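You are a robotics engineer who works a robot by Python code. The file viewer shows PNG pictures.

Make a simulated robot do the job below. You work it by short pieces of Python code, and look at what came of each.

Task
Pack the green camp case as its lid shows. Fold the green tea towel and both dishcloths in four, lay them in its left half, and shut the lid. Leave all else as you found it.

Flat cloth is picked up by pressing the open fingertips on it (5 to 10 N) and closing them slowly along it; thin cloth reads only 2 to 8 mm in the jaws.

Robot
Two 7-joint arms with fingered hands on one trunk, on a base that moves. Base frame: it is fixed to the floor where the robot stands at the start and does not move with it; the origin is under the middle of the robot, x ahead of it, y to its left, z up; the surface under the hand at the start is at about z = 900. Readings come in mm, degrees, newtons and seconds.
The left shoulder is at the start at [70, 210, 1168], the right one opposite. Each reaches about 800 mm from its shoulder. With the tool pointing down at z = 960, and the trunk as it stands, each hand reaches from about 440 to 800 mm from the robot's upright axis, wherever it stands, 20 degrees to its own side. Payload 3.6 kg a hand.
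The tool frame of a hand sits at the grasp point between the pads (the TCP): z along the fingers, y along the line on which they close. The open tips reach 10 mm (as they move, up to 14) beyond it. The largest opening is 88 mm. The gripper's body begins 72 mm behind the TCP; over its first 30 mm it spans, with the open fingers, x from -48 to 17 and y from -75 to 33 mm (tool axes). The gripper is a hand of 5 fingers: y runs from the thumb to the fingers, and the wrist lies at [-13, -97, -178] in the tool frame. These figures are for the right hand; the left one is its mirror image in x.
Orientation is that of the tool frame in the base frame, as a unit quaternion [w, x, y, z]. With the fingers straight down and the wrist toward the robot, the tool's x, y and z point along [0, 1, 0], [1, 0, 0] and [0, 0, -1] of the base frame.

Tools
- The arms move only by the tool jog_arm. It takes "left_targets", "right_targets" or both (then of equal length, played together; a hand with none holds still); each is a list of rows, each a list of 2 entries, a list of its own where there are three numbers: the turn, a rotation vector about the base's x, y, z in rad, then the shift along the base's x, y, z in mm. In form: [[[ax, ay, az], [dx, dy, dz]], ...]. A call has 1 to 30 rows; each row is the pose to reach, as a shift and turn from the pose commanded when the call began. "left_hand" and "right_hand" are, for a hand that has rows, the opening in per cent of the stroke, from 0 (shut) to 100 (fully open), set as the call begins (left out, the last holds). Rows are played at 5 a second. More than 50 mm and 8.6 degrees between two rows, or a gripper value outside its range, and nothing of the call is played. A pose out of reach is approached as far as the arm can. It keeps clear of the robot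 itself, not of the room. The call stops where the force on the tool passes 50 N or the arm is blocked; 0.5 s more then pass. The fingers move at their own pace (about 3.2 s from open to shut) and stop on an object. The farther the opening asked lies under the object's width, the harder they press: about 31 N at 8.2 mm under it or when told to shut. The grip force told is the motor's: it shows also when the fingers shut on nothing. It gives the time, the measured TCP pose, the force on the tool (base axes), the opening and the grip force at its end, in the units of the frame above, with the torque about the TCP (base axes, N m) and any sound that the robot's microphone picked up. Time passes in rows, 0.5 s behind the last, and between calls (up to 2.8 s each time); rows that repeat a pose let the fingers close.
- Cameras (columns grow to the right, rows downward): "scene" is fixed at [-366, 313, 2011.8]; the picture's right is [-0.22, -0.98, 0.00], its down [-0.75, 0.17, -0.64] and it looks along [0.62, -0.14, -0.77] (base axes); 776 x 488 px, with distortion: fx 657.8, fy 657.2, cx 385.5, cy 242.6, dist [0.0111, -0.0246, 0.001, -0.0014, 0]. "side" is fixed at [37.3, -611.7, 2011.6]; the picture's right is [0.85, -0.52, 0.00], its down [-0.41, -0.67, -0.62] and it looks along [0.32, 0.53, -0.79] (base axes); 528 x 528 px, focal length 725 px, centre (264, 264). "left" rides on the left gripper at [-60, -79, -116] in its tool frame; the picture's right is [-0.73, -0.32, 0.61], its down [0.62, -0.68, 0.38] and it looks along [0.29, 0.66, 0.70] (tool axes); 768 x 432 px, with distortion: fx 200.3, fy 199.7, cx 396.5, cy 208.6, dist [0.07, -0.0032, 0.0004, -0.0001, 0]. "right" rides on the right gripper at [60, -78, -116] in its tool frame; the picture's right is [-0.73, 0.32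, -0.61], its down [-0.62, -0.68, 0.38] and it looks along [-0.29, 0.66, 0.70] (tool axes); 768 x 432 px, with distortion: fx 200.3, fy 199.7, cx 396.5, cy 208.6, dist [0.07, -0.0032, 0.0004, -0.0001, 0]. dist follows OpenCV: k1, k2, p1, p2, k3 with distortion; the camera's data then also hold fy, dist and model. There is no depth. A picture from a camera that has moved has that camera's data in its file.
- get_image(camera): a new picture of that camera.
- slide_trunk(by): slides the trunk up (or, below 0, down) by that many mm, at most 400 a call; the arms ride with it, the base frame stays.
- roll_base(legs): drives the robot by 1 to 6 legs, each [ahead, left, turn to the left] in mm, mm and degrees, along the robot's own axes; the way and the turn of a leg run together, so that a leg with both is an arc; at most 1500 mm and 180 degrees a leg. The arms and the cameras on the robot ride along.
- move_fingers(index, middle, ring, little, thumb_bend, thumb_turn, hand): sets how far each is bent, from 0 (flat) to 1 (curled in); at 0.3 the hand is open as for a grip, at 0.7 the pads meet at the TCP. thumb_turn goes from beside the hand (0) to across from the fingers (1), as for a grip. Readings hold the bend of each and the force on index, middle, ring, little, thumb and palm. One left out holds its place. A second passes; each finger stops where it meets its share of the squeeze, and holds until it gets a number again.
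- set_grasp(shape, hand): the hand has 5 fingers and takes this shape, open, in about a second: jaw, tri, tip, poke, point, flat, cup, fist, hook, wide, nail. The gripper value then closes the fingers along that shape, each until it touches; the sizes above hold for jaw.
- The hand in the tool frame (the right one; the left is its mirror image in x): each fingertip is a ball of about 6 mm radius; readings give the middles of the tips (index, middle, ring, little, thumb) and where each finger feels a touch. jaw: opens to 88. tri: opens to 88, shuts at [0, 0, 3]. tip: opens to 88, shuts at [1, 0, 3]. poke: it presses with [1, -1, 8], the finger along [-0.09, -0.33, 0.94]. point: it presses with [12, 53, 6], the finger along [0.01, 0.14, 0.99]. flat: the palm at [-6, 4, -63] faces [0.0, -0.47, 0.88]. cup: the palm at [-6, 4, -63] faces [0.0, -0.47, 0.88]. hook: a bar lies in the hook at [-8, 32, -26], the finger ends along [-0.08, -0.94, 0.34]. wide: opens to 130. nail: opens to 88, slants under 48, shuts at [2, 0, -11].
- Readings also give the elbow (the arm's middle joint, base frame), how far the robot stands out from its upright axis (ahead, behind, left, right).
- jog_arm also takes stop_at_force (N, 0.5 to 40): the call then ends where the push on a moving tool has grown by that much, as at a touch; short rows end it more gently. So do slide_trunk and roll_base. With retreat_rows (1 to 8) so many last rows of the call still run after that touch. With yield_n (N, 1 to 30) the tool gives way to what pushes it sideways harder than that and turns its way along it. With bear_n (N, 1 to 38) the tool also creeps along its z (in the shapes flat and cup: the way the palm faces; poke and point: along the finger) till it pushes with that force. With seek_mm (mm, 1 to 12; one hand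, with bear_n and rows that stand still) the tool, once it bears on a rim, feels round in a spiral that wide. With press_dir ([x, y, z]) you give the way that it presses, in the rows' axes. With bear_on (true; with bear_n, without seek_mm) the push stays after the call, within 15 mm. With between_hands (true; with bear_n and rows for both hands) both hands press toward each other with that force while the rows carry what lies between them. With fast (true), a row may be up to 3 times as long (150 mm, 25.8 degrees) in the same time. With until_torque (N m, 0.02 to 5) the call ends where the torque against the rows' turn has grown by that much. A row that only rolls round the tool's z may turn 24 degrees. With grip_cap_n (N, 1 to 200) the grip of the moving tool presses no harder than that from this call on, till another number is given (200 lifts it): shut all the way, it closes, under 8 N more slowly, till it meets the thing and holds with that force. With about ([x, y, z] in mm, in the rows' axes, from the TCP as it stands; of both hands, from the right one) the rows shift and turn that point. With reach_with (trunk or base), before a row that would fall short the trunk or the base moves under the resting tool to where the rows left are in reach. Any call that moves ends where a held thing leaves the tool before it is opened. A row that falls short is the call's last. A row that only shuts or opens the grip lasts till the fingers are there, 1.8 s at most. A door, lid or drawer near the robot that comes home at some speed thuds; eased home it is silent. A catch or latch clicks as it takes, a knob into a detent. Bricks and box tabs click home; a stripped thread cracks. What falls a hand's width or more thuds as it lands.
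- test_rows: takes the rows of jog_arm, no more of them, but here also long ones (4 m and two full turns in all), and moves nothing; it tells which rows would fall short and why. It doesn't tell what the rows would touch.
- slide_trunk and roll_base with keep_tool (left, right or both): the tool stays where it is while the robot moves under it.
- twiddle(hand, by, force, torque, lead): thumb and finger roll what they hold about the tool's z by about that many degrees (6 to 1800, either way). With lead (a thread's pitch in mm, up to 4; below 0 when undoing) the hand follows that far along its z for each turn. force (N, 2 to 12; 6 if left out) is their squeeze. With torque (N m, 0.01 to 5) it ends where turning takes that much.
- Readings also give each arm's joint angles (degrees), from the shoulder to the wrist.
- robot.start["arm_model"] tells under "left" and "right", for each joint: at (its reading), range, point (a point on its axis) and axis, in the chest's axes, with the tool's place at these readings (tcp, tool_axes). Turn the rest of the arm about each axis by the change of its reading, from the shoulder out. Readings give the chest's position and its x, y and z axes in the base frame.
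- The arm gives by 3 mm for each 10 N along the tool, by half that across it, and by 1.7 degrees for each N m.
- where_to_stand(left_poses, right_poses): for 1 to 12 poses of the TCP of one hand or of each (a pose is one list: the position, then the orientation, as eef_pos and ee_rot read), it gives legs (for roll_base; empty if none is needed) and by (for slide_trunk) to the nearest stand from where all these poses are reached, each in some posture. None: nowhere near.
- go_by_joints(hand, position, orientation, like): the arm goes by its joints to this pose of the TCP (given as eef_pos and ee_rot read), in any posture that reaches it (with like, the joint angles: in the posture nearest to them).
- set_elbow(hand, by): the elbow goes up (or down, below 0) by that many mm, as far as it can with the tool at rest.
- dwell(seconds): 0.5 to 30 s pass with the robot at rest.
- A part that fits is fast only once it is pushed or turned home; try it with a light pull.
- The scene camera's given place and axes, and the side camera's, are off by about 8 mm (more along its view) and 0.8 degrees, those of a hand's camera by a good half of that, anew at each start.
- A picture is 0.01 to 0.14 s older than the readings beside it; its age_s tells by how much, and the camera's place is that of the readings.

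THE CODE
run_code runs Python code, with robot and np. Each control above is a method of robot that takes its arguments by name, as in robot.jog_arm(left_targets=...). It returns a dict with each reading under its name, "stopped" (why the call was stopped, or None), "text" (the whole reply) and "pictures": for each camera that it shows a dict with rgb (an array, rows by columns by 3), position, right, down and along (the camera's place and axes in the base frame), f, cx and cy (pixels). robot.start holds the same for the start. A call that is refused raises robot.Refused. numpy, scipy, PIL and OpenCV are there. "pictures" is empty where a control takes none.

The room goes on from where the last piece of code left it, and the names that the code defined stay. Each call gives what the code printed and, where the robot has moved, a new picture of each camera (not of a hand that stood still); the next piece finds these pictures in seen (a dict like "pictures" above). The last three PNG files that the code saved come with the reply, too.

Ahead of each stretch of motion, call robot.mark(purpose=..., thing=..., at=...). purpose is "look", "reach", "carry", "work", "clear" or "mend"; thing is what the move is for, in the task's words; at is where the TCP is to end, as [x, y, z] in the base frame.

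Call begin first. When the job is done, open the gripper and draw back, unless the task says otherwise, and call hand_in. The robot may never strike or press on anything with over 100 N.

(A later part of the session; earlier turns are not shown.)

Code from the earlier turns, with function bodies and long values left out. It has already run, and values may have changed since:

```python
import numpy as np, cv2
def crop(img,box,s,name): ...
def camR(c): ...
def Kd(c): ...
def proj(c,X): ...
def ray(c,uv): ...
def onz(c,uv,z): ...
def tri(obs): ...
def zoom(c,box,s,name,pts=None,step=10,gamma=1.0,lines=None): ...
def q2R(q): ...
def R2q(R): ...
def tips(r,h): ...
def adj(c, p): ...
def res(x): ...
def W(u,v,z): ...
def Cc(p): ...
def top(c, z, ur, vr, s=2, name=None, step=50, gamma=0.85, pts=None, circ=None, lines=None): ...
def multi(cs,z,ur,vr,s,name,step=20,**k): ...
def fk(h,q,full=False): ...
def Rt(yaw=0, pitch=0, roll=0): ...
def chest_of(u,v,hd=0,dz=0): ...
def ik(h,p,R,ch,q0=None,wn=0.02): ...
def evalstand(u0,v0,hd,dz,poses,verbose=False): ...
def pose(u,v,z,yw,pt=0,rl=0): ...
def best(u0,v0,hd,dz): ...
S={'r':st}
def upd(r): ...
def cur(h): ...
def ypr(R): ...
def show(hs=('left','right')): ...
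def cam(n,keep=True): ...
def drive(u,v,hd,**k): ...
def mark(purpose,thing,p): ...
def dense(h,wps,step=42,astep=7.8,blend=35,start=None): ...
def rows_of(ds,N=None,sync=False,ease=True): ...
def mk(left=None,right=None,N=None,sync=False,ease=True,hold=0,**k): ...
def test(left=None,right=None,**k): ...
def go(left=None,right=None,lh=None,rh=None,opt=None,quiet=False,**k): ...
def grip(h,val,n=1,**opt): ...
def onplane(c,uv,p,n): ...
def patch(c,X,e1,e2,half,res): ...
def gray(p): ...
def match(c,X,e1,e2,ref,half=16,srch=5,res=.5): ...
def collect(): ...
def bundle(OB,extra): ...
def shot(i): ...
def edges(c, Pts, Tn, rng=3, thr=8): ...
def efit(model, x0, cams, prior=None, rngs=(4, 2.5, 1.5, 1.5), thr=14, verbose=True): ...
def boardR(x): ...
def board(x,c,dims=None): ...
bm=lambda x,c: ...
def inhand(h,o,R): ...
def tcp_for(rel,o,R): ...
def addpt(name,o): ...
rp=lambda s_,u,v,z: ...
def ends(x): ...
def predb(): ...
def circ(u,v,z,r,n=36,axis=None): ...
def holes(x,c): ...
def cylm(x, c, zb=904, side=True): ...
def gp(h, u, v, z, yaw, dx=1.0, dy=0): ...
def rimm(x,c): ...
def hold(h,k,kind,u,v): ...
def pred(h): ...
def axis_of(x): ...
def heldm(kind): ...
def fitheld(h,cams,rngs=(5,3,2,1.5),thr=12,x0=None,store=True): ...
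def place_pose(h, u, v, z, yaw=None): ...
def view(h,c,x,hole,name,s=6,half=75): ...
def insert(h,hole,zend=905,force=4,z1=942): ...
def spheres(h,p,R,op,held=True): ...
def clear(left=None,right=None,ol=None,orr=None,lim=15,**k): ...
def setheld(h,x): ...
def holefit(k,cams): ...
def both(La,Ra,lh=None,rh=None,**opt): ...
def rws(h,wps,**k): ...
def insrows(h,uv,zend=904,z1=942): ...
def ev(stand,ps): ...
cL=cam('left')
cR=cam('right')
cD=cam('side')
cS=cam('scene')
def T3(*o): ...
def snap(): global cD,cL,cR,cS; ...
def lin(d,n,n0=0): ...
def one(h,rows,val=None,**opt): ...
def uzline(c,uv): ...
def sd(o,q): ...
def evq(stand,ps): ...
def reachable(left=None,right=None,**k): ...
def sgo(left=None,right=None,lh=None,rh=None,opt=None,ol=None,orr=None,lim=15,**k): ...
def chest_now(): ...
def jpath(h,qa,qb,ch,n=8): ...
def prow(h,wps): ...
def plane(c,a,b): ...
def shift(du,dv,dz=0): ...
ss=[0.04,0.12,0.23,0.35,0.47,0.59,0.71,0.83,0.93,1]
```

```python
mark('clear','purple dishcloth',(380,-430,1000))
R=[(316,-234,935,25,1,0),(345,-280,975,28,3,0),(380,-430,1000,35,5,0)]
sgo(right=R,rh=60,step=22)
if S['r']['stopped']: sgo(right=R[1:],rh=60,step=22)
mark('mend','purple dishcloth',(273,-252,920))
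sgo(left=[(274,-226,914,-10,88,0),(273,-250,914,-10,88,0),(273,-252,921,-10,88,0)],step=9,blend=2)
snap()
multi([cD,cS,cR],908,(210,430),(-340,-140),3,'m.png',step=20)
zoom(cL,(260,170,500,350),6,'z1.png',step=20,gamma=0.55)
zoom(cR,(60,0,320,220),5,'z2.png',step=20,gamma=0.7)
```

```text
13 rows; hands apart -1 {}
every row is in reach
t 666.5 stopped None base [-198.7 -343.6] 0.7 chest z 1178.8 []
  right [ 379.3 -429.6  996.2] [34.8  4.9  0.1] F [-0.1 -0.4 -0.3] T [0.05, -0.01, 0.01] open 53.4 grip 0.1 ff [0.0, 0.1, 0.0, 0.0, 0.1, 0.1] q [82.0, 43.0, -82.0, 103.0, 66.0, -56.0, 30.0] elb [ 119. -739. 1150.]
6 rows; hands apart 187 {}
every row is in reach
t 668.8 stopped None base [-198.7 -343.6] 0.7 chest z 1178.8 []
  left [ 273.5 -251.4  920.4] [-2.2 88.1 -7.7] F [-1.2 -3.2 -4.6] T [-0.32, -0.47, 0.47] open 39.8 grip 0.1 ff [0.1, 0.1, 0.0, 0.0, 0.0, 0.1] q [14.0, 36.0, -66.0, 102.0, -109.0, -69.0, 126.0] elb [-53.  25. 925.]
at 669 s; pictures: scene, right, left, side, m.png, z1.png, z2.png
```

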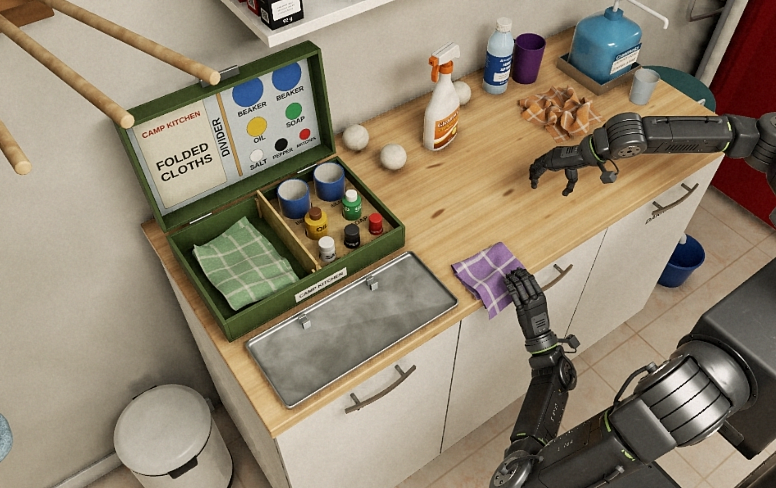

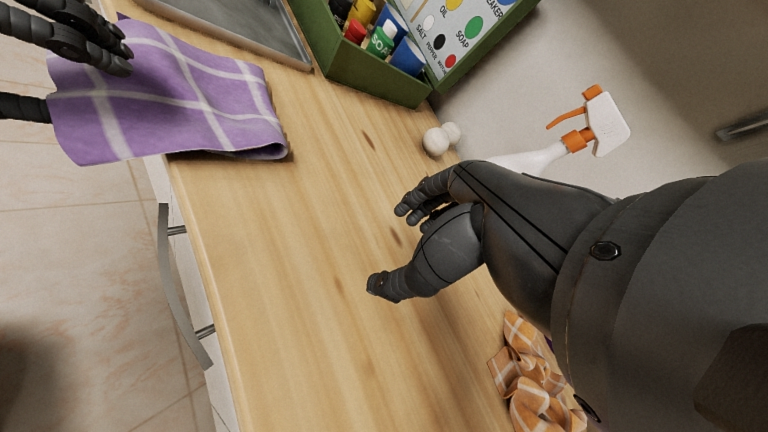

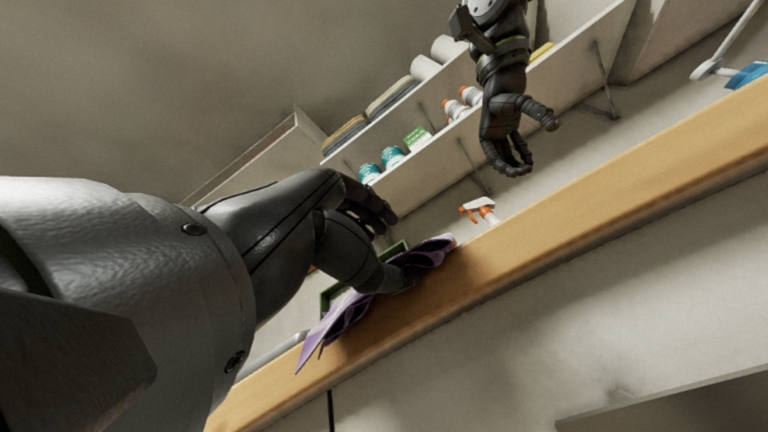

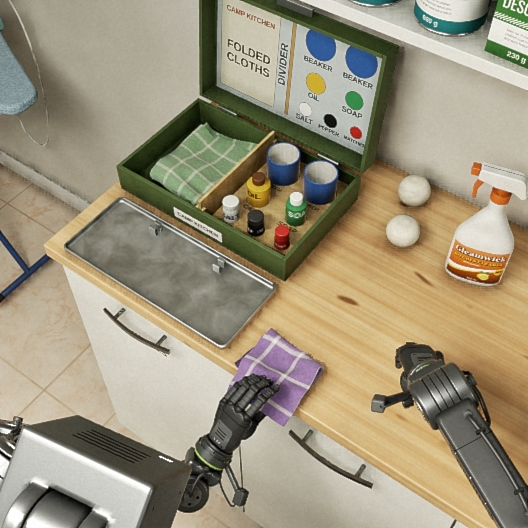

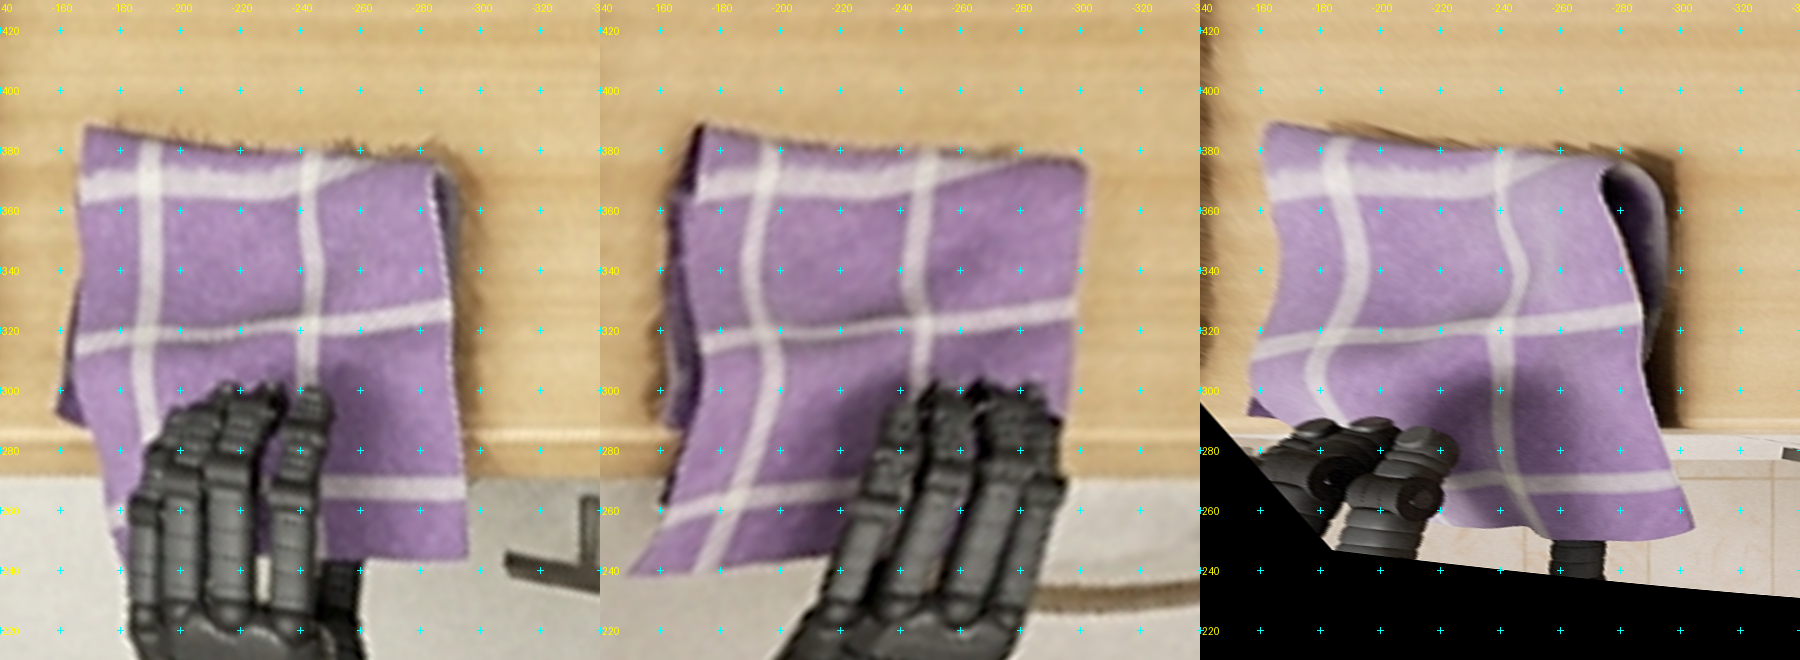

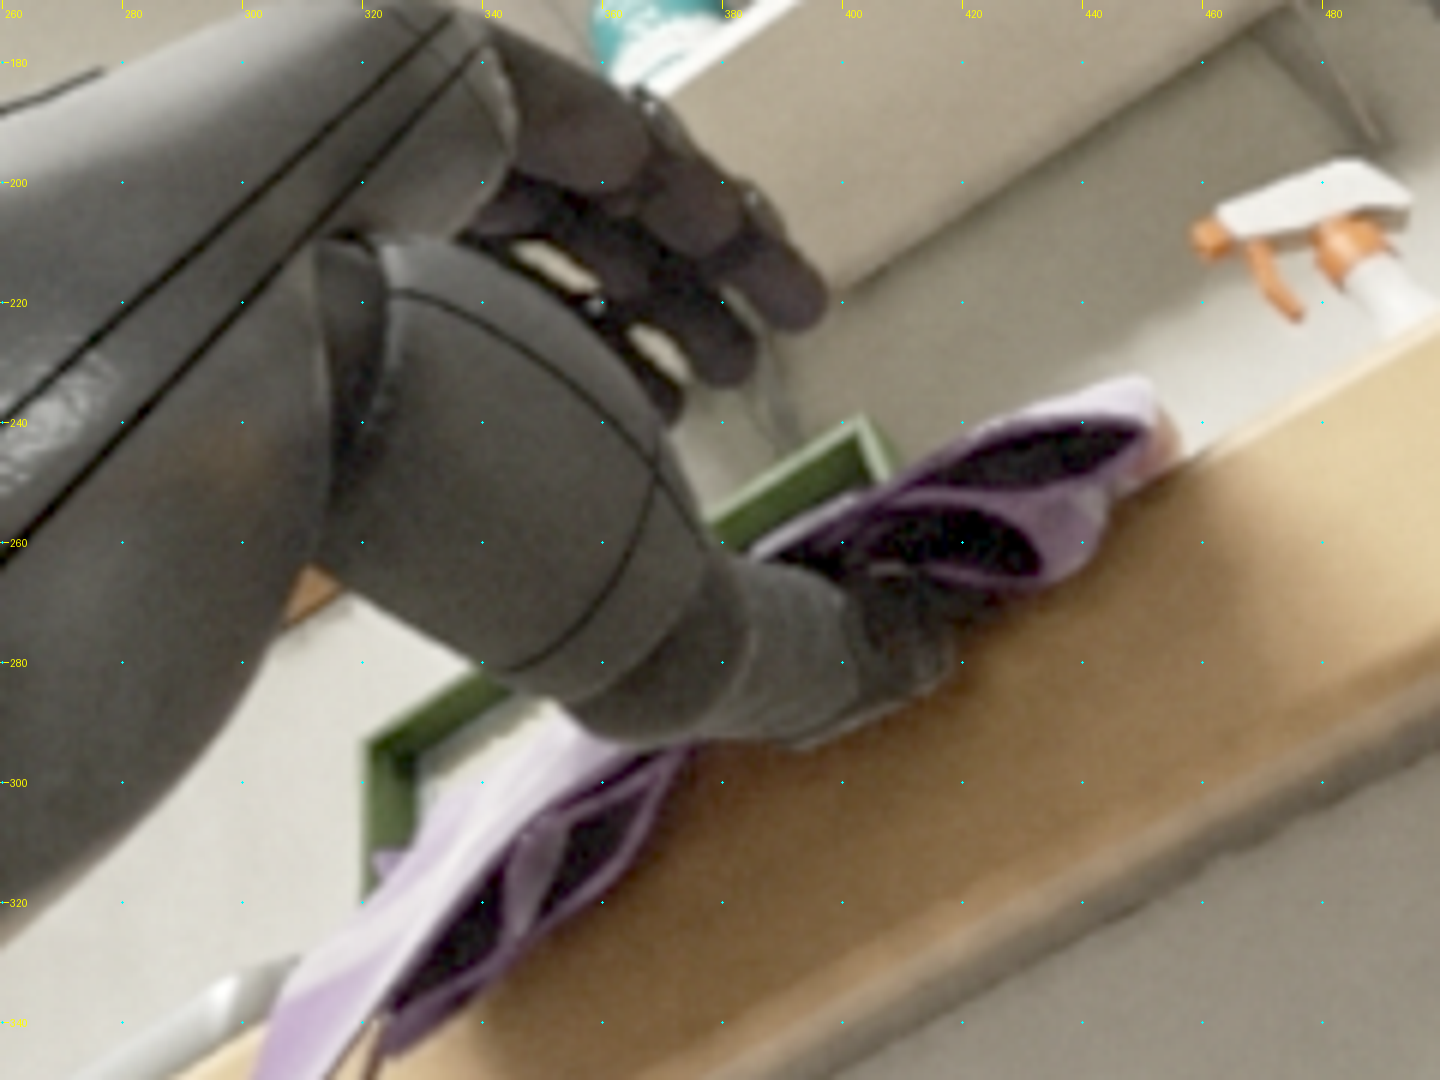

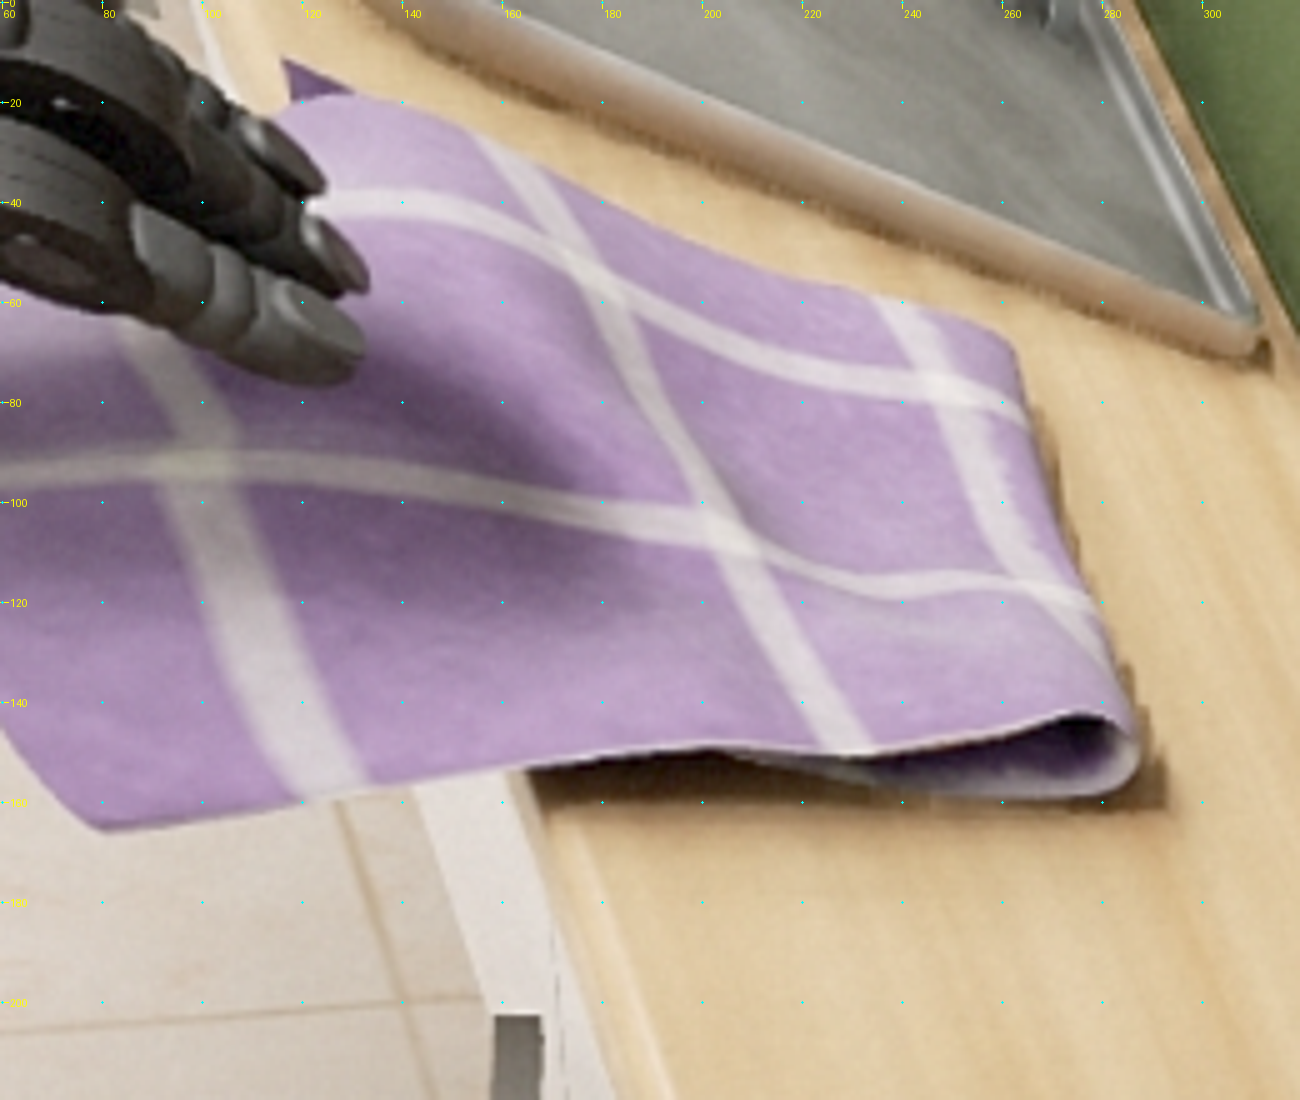

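```python
mark('mend','purple dishcloth',(266,-252,913))
rows=[shift(-7,0,0)]+[shift(-7,0,-7*k/6) for k in range(1,7)]+[shift(-7,0,-7)]
one('left',rows,val=0,grip_cap_n=16)
print(Cc(tips(S['r'],'left')))
if S['r']['left_gripper_force']>12:
    sgo(left=[(277,-251,945,-2,72,-6),(300,-250,975,-6,52,0)],step=12)
snap()
zoom(cL,(260,150,540,400),5,'z1.png',step=20,gamma=0.55)
zoom(cR,(60,0,320,220),5,'z2.png',step=20,gamma=0.7)
zoom(cS,(435,225,555,335),10,'z3.png',step=10,gamma=0.7)
```

```text
t 671.0 stopped None base [-198.7 -343.6] 0.7 chest z 1178.8 []
  left [ 265.9 -251.1  913.9] [-2.2 88.1 -7.7] F [-1.2 -3.4 -4. ] T [-0.32, -0.4, 0.53] open 0.0 grip 15.7 ff [0.0, 0.0, 0.0, 0.0, 0.0, 0.0] q [13.0, 36.0, -67.0, 102.0, -110.0, -70.0, 127.0] elb [-56.  26. 924.]
  right [ 379.2 -429.6  996.1] [34.8  4.9  0.1] F [-0.4 -0.5  0.1] T [0.04, -0.03, 0.0] open 53.4 grip 0.0 ff [0.1, 0.0, 0.1, 0.0, 0.0, 0.0] q [82.0, 43.0, -82.0, 102.0, 66.0, -56.0, 30.0] elb [ 119. -739. 1150.]
[[ 267.2 -260.6  915.2]
 [ 272.4 -242.   917.5]
 [ 269.8 -228.   912.9]
 [ 262.2 -213.5  914.1]
 [ 269.6 -251.6  902.3]]
8 rows; hands apart 165 {}
every row is in reach
t 673.3 stopped None base [-198.7 -343.6] 0.7 chest z 1178.8 []
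  left [ 300.1 -250.   975. ] [-6.1 52.  -0.1] F [-1.  -2.7 -2.7] T [0.01, -0.4, 0.4] open 0.0 grip 15.6 ff [0.0, 0.0, 0.1, 0.0, 0.0, 0.0] q [20.0, 38.0, -54.0, 132.0, -40.0, -63.0, 70.0] elb [-28.  39. 943.]
at 673 s; pictures: scene, left, side, z1.png, z2.png, z3.png
```

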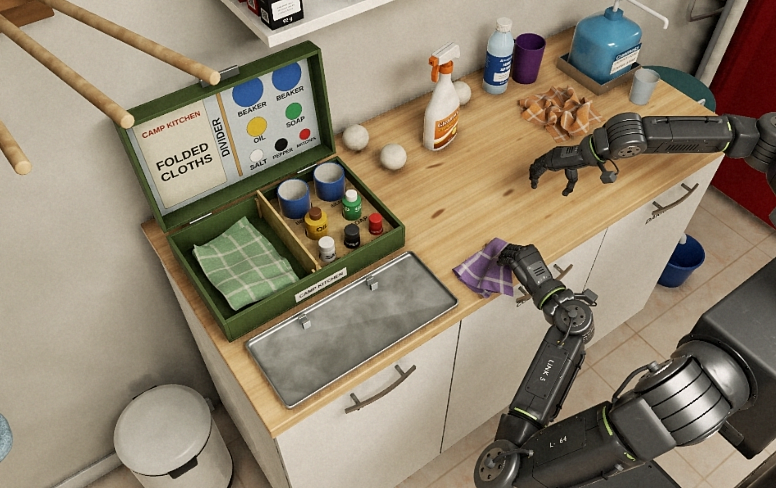

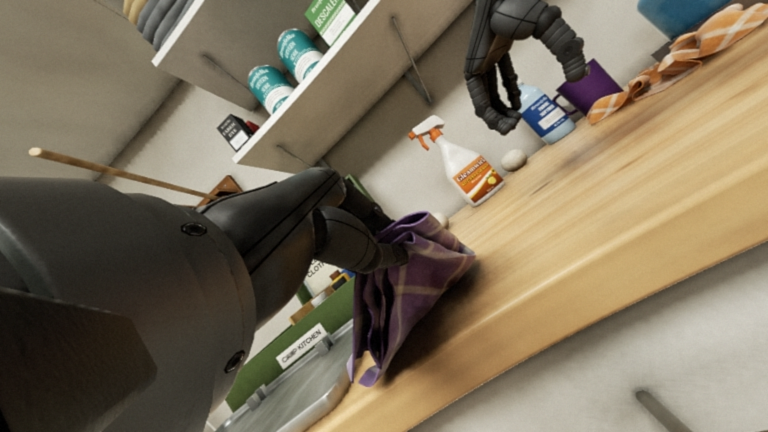

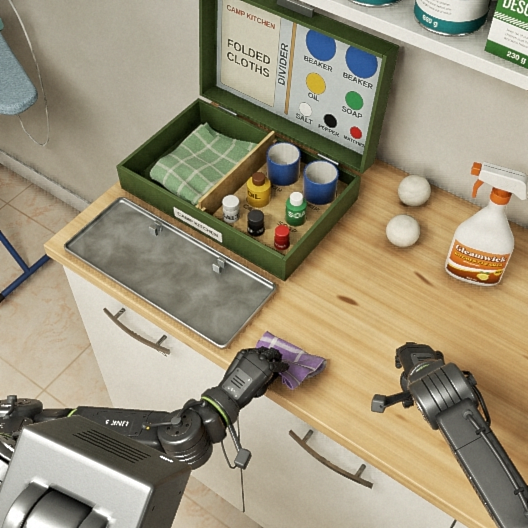

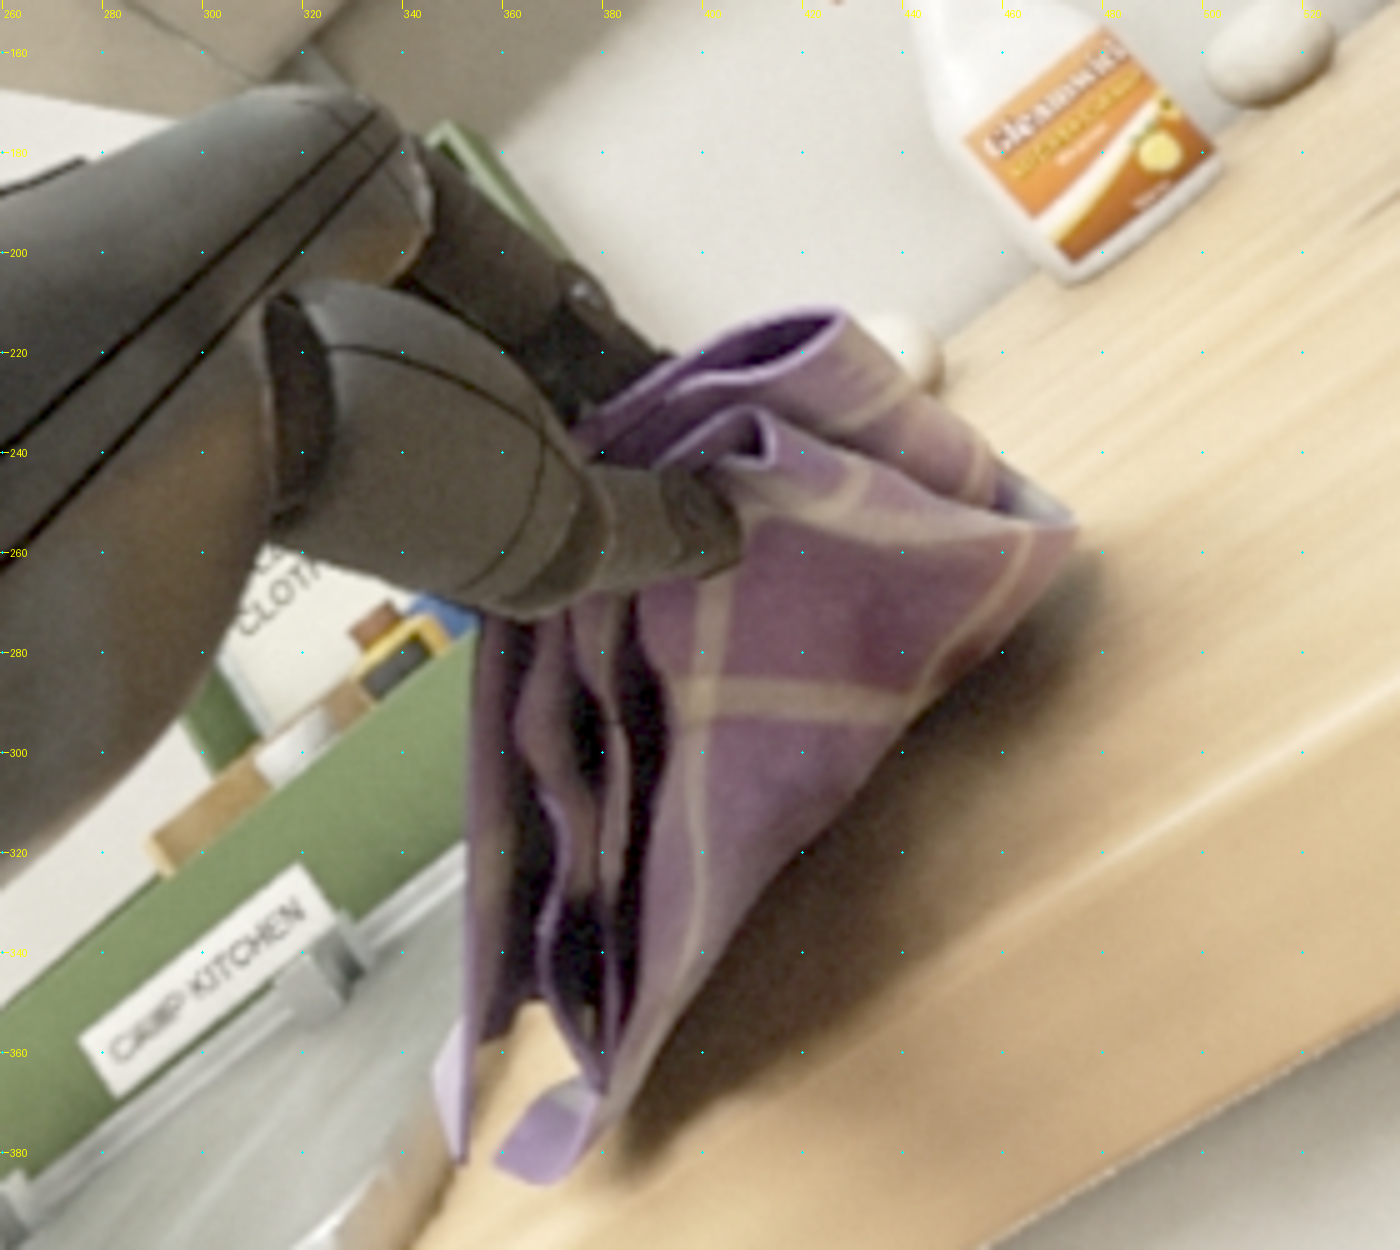

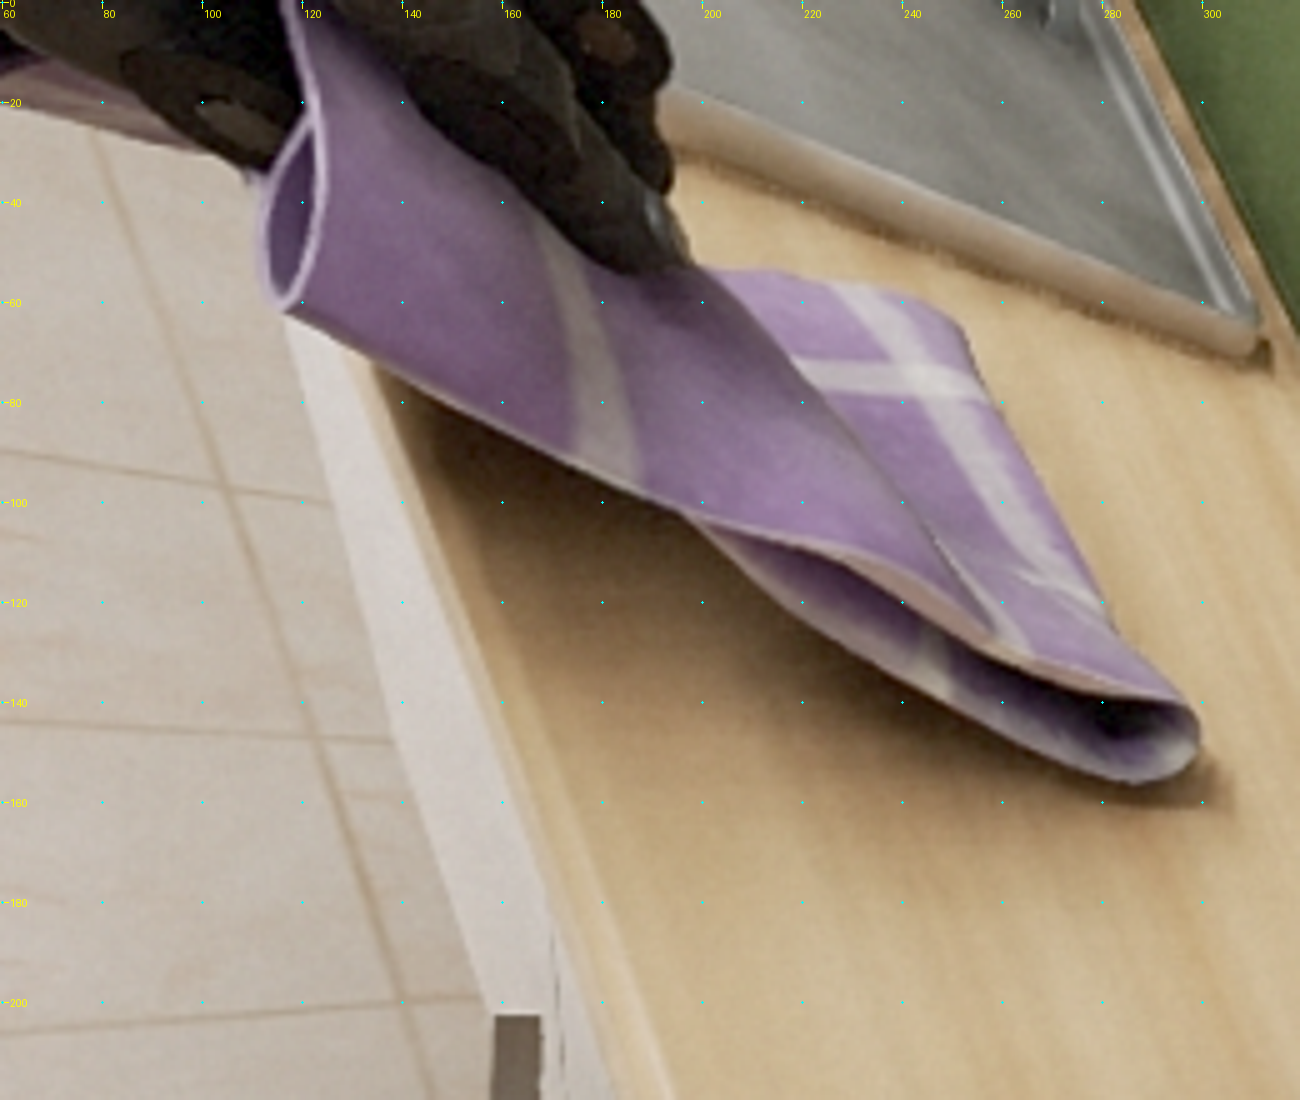

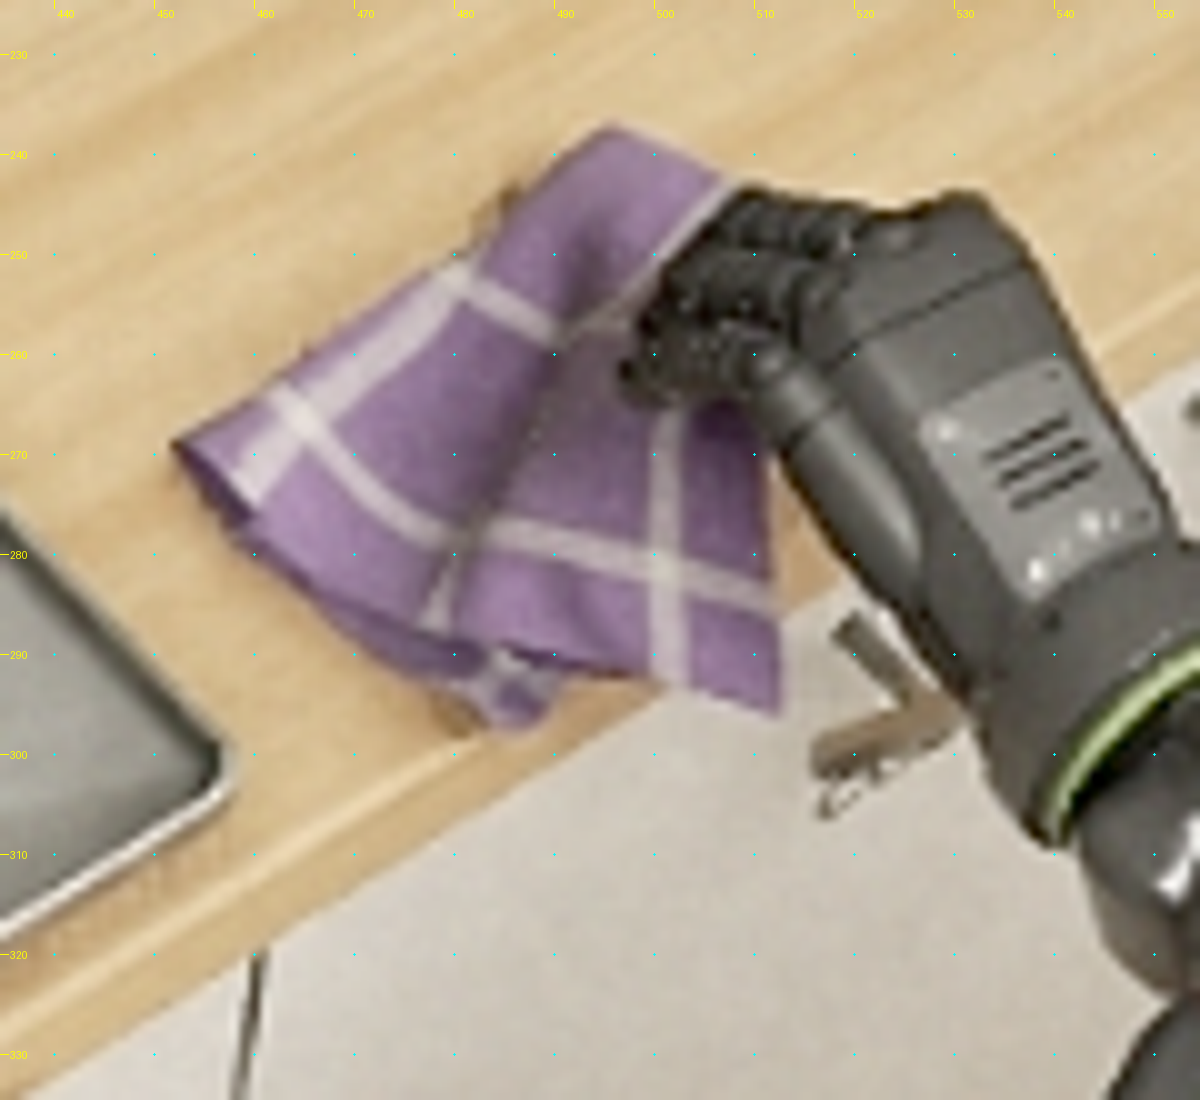

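```python
mark('carry','purple dishcloth',(350,-250,1075))
sgo(left=[(325,-250,1025,-10,32,8),(350,-250,1075,-12,12,16)],step=18)
snap()
zoom(cL,(260,150,560,432),4,'z1.png',step=20,gamma=0.6)
zoom(cD,(240,260,360,390),9,'z2.png',step=10,gamma=0.7)
zoom(cS,(440,180,560,300),9,'z3.png',step=10,gamma=0.7)
```

```text
8 rows; hands apart 82 {}
left hand would fall short: row 4, 5, 6, 7, 8 (row 4: the arm would meet the robot's body; short by 3.0 mm and 1.0 degrees; another posture of the arm reaches the last pose; with reach_with the robot looks for a place from which the rows are in reach)
Traceback (most recent call last):
  File "code286", line 2, in <module>
    sgo(left=[(325,-250,1025,-10,32,8),(350,-250,1075,-12,12,16)],step=18)
    ~~~^^^^^^^^^^^^^^^^^^^^^^^^^^^^^^^^^^^^^^^^^^^^^^^^^^^^^^^^^^^^^^^^^^^
  File "code178", line 6, in sgo
    if not ok: raise RuntimeError('not moved: '+t[:300])
               ^^^^^^^^^^^^^^^^^^^^^^^^^^^^^^^^^^^^^^^^^
RuntimeError: not moved: left hand would fall short: row 4, 5, 6, 7, 8 (row 4: the arm would meet the robot's body; short by 3.0 mm and 1.0 degrees; another posture of the arm reaches the last pose; with reach_with the robot looks for a place from which the rows are in reach)
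at 673 s; pictures: scene, side
```

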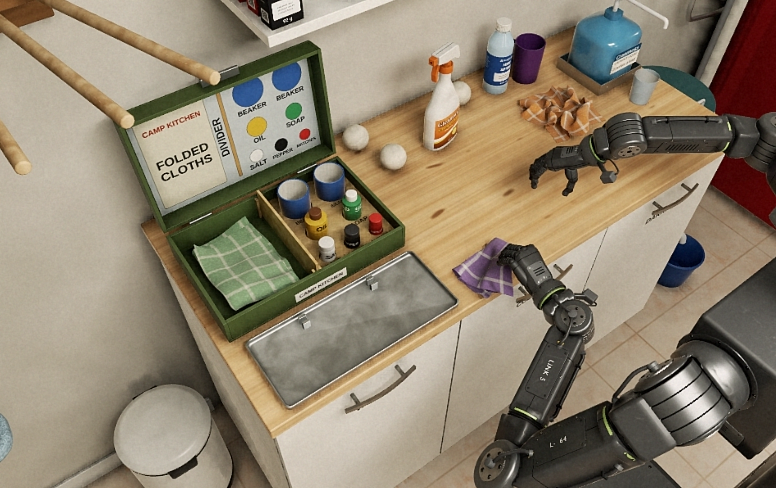

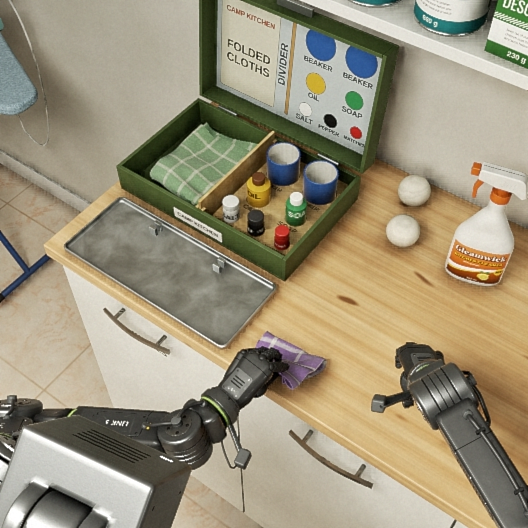

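```python
snap()
show()
import inspect
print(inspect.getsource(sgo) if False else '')
print(S['r']['text'][:2500])
from PIL import Image
Image.fromarray(cS['rgb']).resize((1552,976)).save('/tmp/s.png')
Image.fromarray(cD['rgb']).resize((1056,1056)).save('/tmp/d.png')
Image.fromarray(cL['rgb']).resize((1536,864)).save('/tmp/l.png')
```

```text
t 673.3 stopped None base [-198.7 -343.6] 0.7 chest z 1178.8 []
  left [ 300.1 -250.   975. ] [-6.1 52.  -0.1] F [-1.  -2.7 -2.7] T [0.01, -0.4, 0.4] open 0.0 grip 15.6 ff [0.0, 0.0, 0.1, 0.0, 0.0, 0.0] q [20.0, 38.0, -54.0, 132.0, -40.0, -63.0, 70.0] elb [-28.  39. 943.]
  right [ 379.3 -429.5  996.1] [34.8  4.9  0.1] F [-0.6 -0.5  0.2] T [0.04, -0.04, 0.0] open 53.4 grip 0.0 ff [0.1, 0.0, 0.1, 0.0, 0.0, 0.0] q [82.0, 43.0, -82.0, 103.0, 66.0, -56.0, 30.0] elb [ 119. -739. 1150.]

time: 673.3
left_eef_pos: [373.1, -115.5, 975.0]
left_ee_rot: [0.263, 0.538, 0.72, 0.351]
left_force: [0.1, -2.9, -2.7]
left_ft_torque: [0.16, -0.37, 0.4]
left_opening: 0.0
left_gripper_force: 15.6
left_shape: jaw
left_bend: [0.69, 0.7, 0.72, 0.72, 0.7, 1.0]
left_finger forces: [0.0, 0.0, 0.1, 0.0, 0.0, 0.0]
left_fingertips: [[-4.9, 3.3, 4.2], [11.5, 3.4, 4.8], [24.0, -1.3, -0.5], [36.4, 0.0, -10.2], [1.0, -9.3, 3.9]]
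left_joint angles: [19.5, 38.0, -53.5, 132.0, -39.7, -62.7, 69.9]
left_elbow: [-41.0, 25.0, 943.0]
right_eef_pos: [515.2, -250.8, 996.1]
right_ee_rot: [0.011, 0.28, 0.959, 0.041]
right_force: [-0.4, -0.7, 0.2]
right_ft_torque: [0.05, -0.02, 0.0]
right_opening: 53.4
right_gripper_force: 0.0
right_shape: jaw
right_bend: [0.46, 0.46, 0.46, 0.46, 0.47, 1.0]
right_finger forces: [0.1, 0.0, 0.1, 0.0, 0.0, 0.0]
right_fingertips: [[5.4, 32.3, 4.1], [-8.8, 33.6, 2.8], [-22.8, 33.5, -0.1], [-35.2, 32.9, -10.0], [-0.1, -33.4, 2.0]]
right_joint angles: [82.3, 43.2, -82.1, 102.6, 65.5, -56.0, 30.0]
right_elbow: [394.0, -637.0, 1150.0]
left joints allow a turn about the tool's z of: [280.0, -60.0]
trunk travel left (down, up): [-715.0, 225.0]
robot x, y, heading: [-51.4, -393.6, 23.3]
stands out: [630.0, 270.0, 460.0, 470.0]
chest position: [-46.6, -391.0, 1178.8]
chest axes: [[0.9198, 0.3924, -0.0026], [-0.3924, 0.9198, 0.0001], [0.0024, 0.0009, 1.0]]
at 673 s; pictures: s.png, d.png, l.png
```

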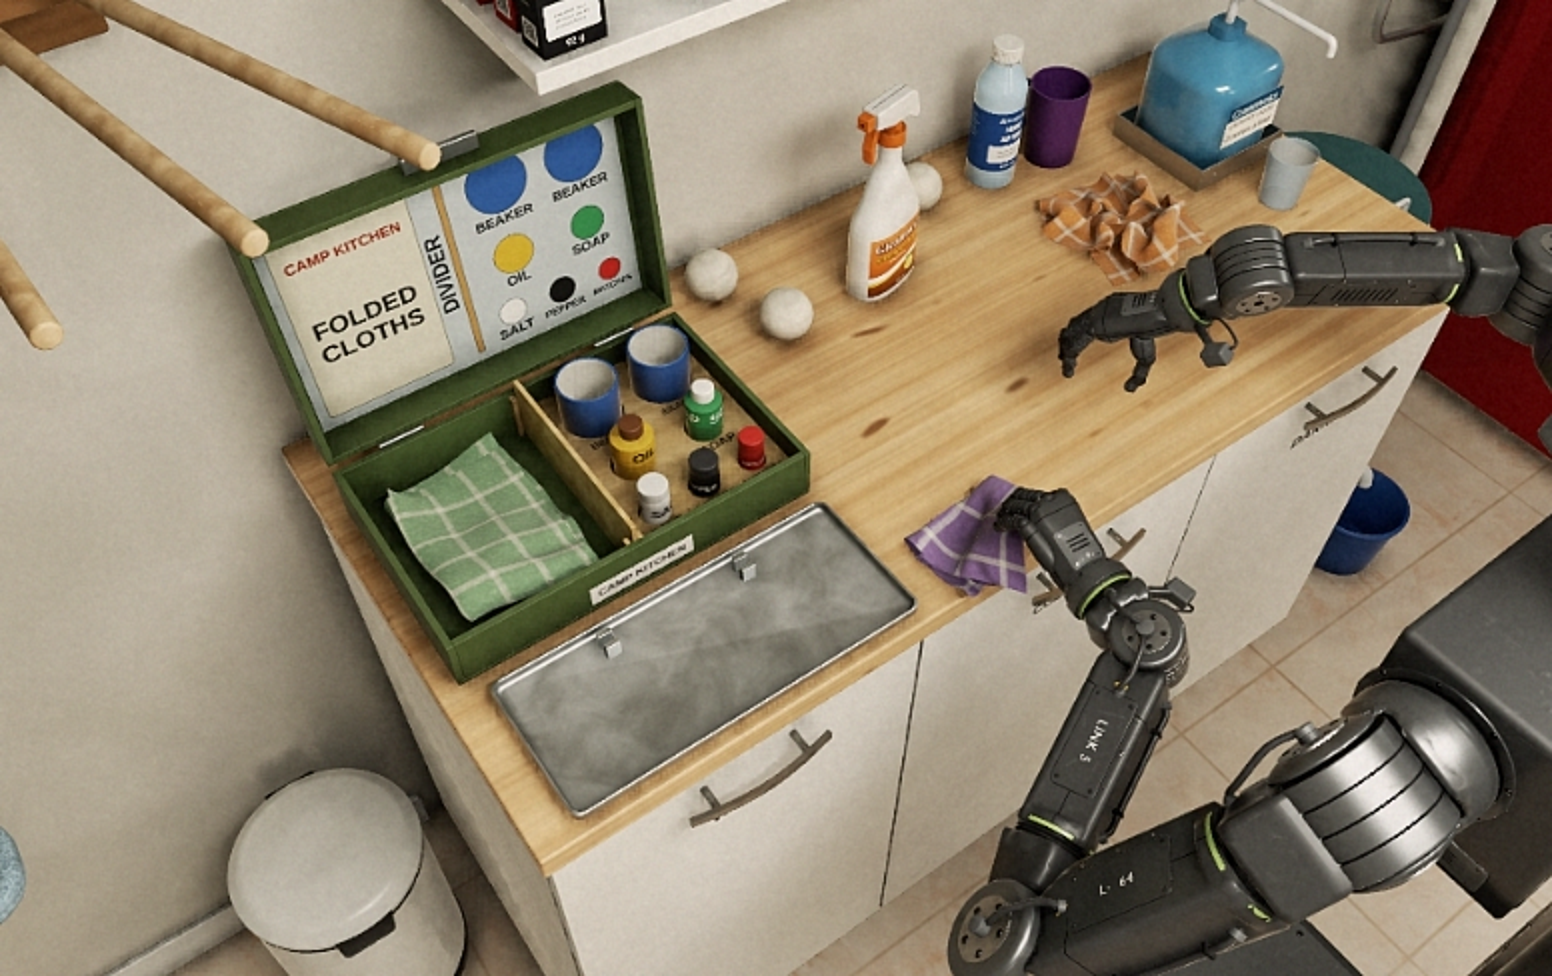

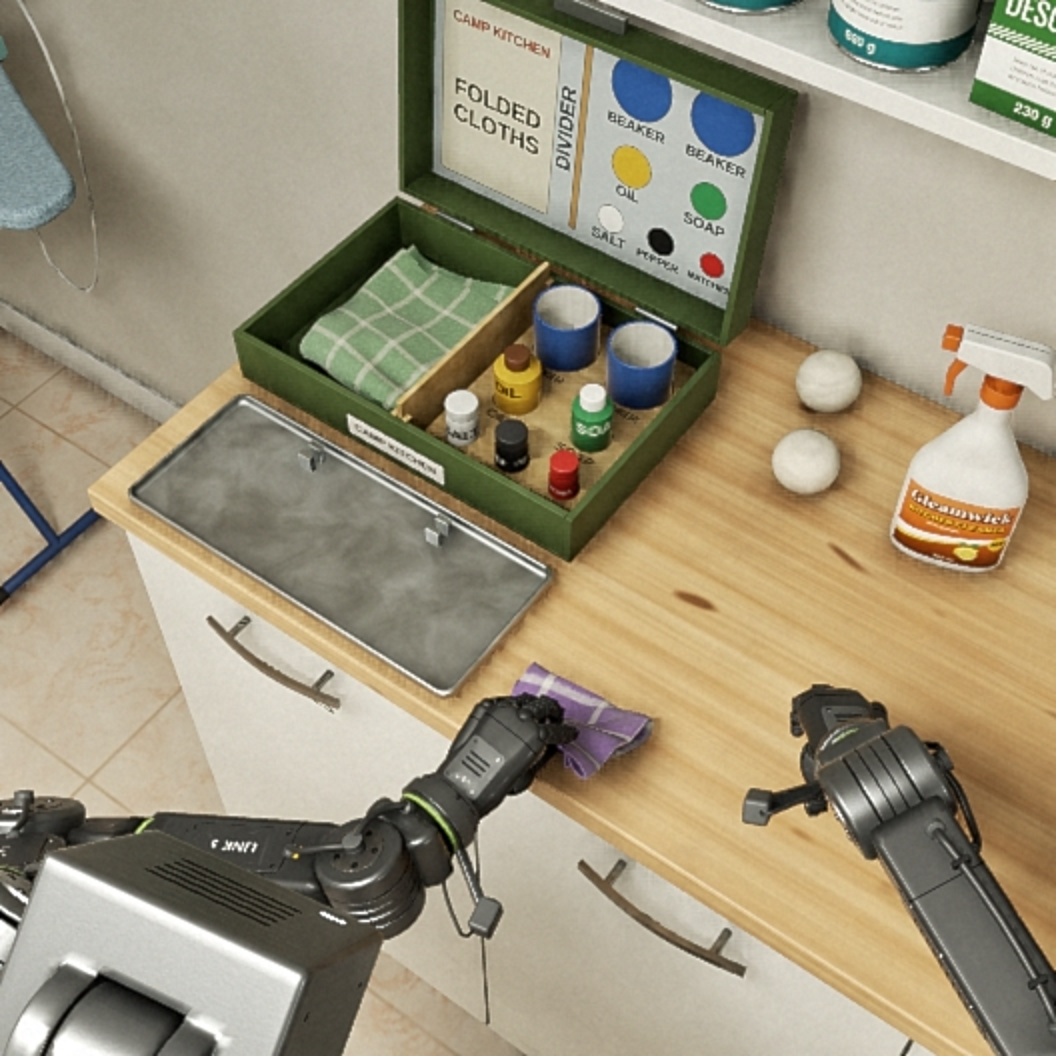

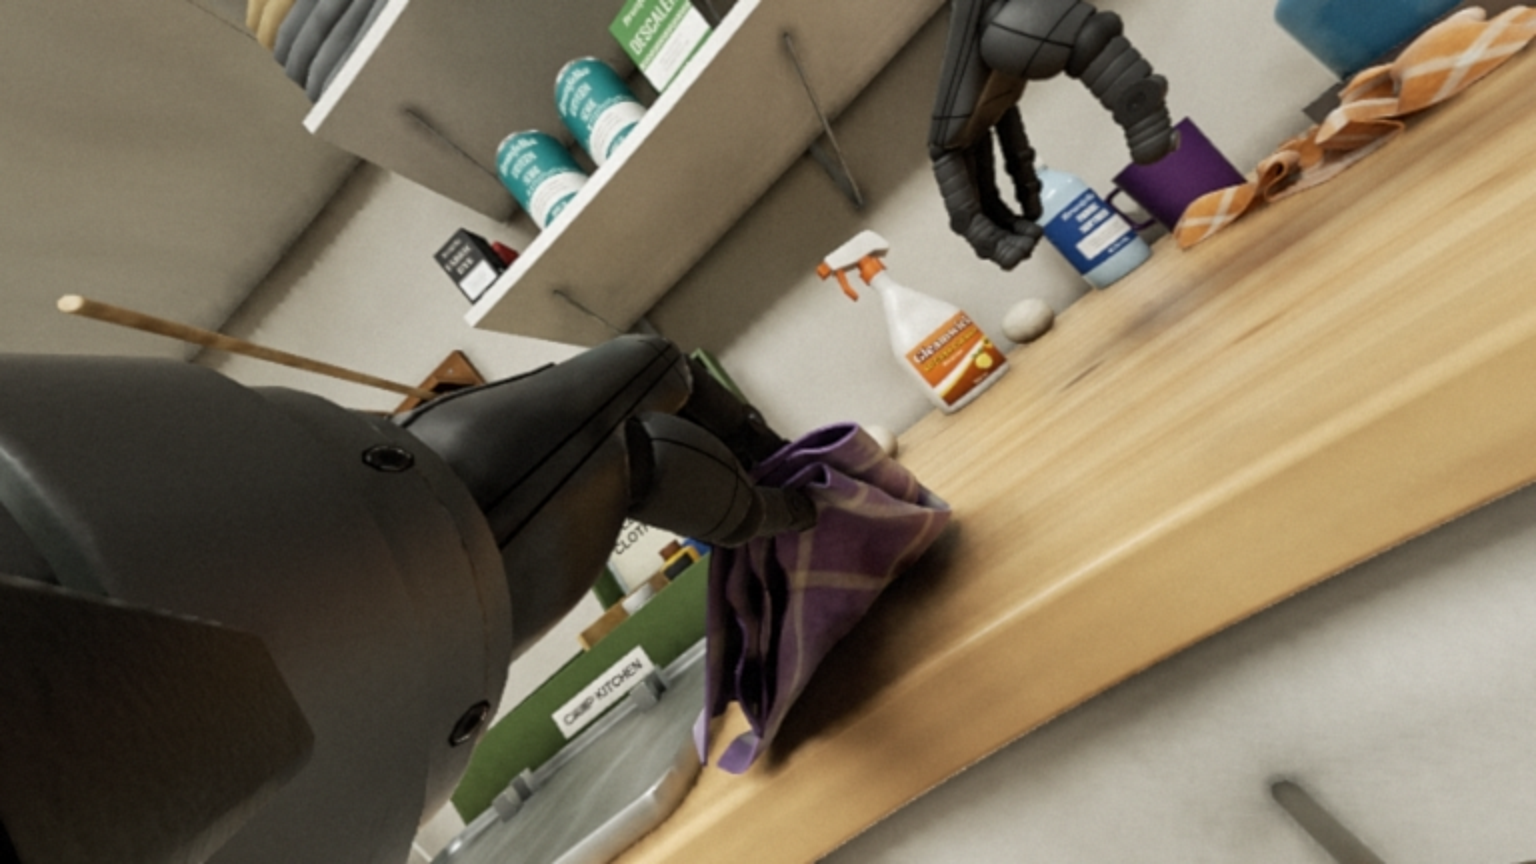

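```python
cands={
'a':[(340,-245,1025,-6,36,5),(385,-235,1075,-6,18,12)],
'b':[(340,-235,1025,0,38,5),(385,-215,1075,2,18,12)],
'c':[(345,-250,1025,-6,38,5),(390,-250,1075,-6,22,14)],
'd':[(330,-235,1025,0,42,0),(365,-215,1075,4,24,6)],
'e':[(345,-230,1020,-4,36,6),(400,-200,1075,-4,14,14)],
}
for k,w in cands.items():
    try:
        print(k,reachable(w,None))
    except Exception as e: print(k,'ERR',str(e)[:400])
```

```text
a (False, "left hand would fall short: row 4, 5, 6, 7 (row 4: the arm would meet the robot's body; short by 6.0 mm and 2.0 degrees; another posture of the arm reaches the last pose; with reach_with the robot looks for a place from which the rows are in reach)")
b (False, "left hand would fall short: row 4, 5, 6, 7 (row 4: the arm would meet the robot's body; short by 4.0 mm and 1.0 degrees; another posture of the arm reaches the last pose; with reach_with the robot looks for a place from which the rows are in reach)")
c (False, "left hand would fall short: row 4, 5, 6 (row 4: the arm would meet the robot's body; short by 12.0 mm and 3.0 degrees; another posture of the arm reaches the last pose; with reach_with the robot looks for a place from which the rows are in reach)")
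d (False, "left hand would fall short: row 4, 5, 6 (row 4: the arm would meet the robot's body; short by 12.0 mm and 4.0 degrees; another posture of the arm reaches the last pose; with reach_with the robot looks for a place from which the rows are in reach)")
at 673 s; pictures: scene, side
```

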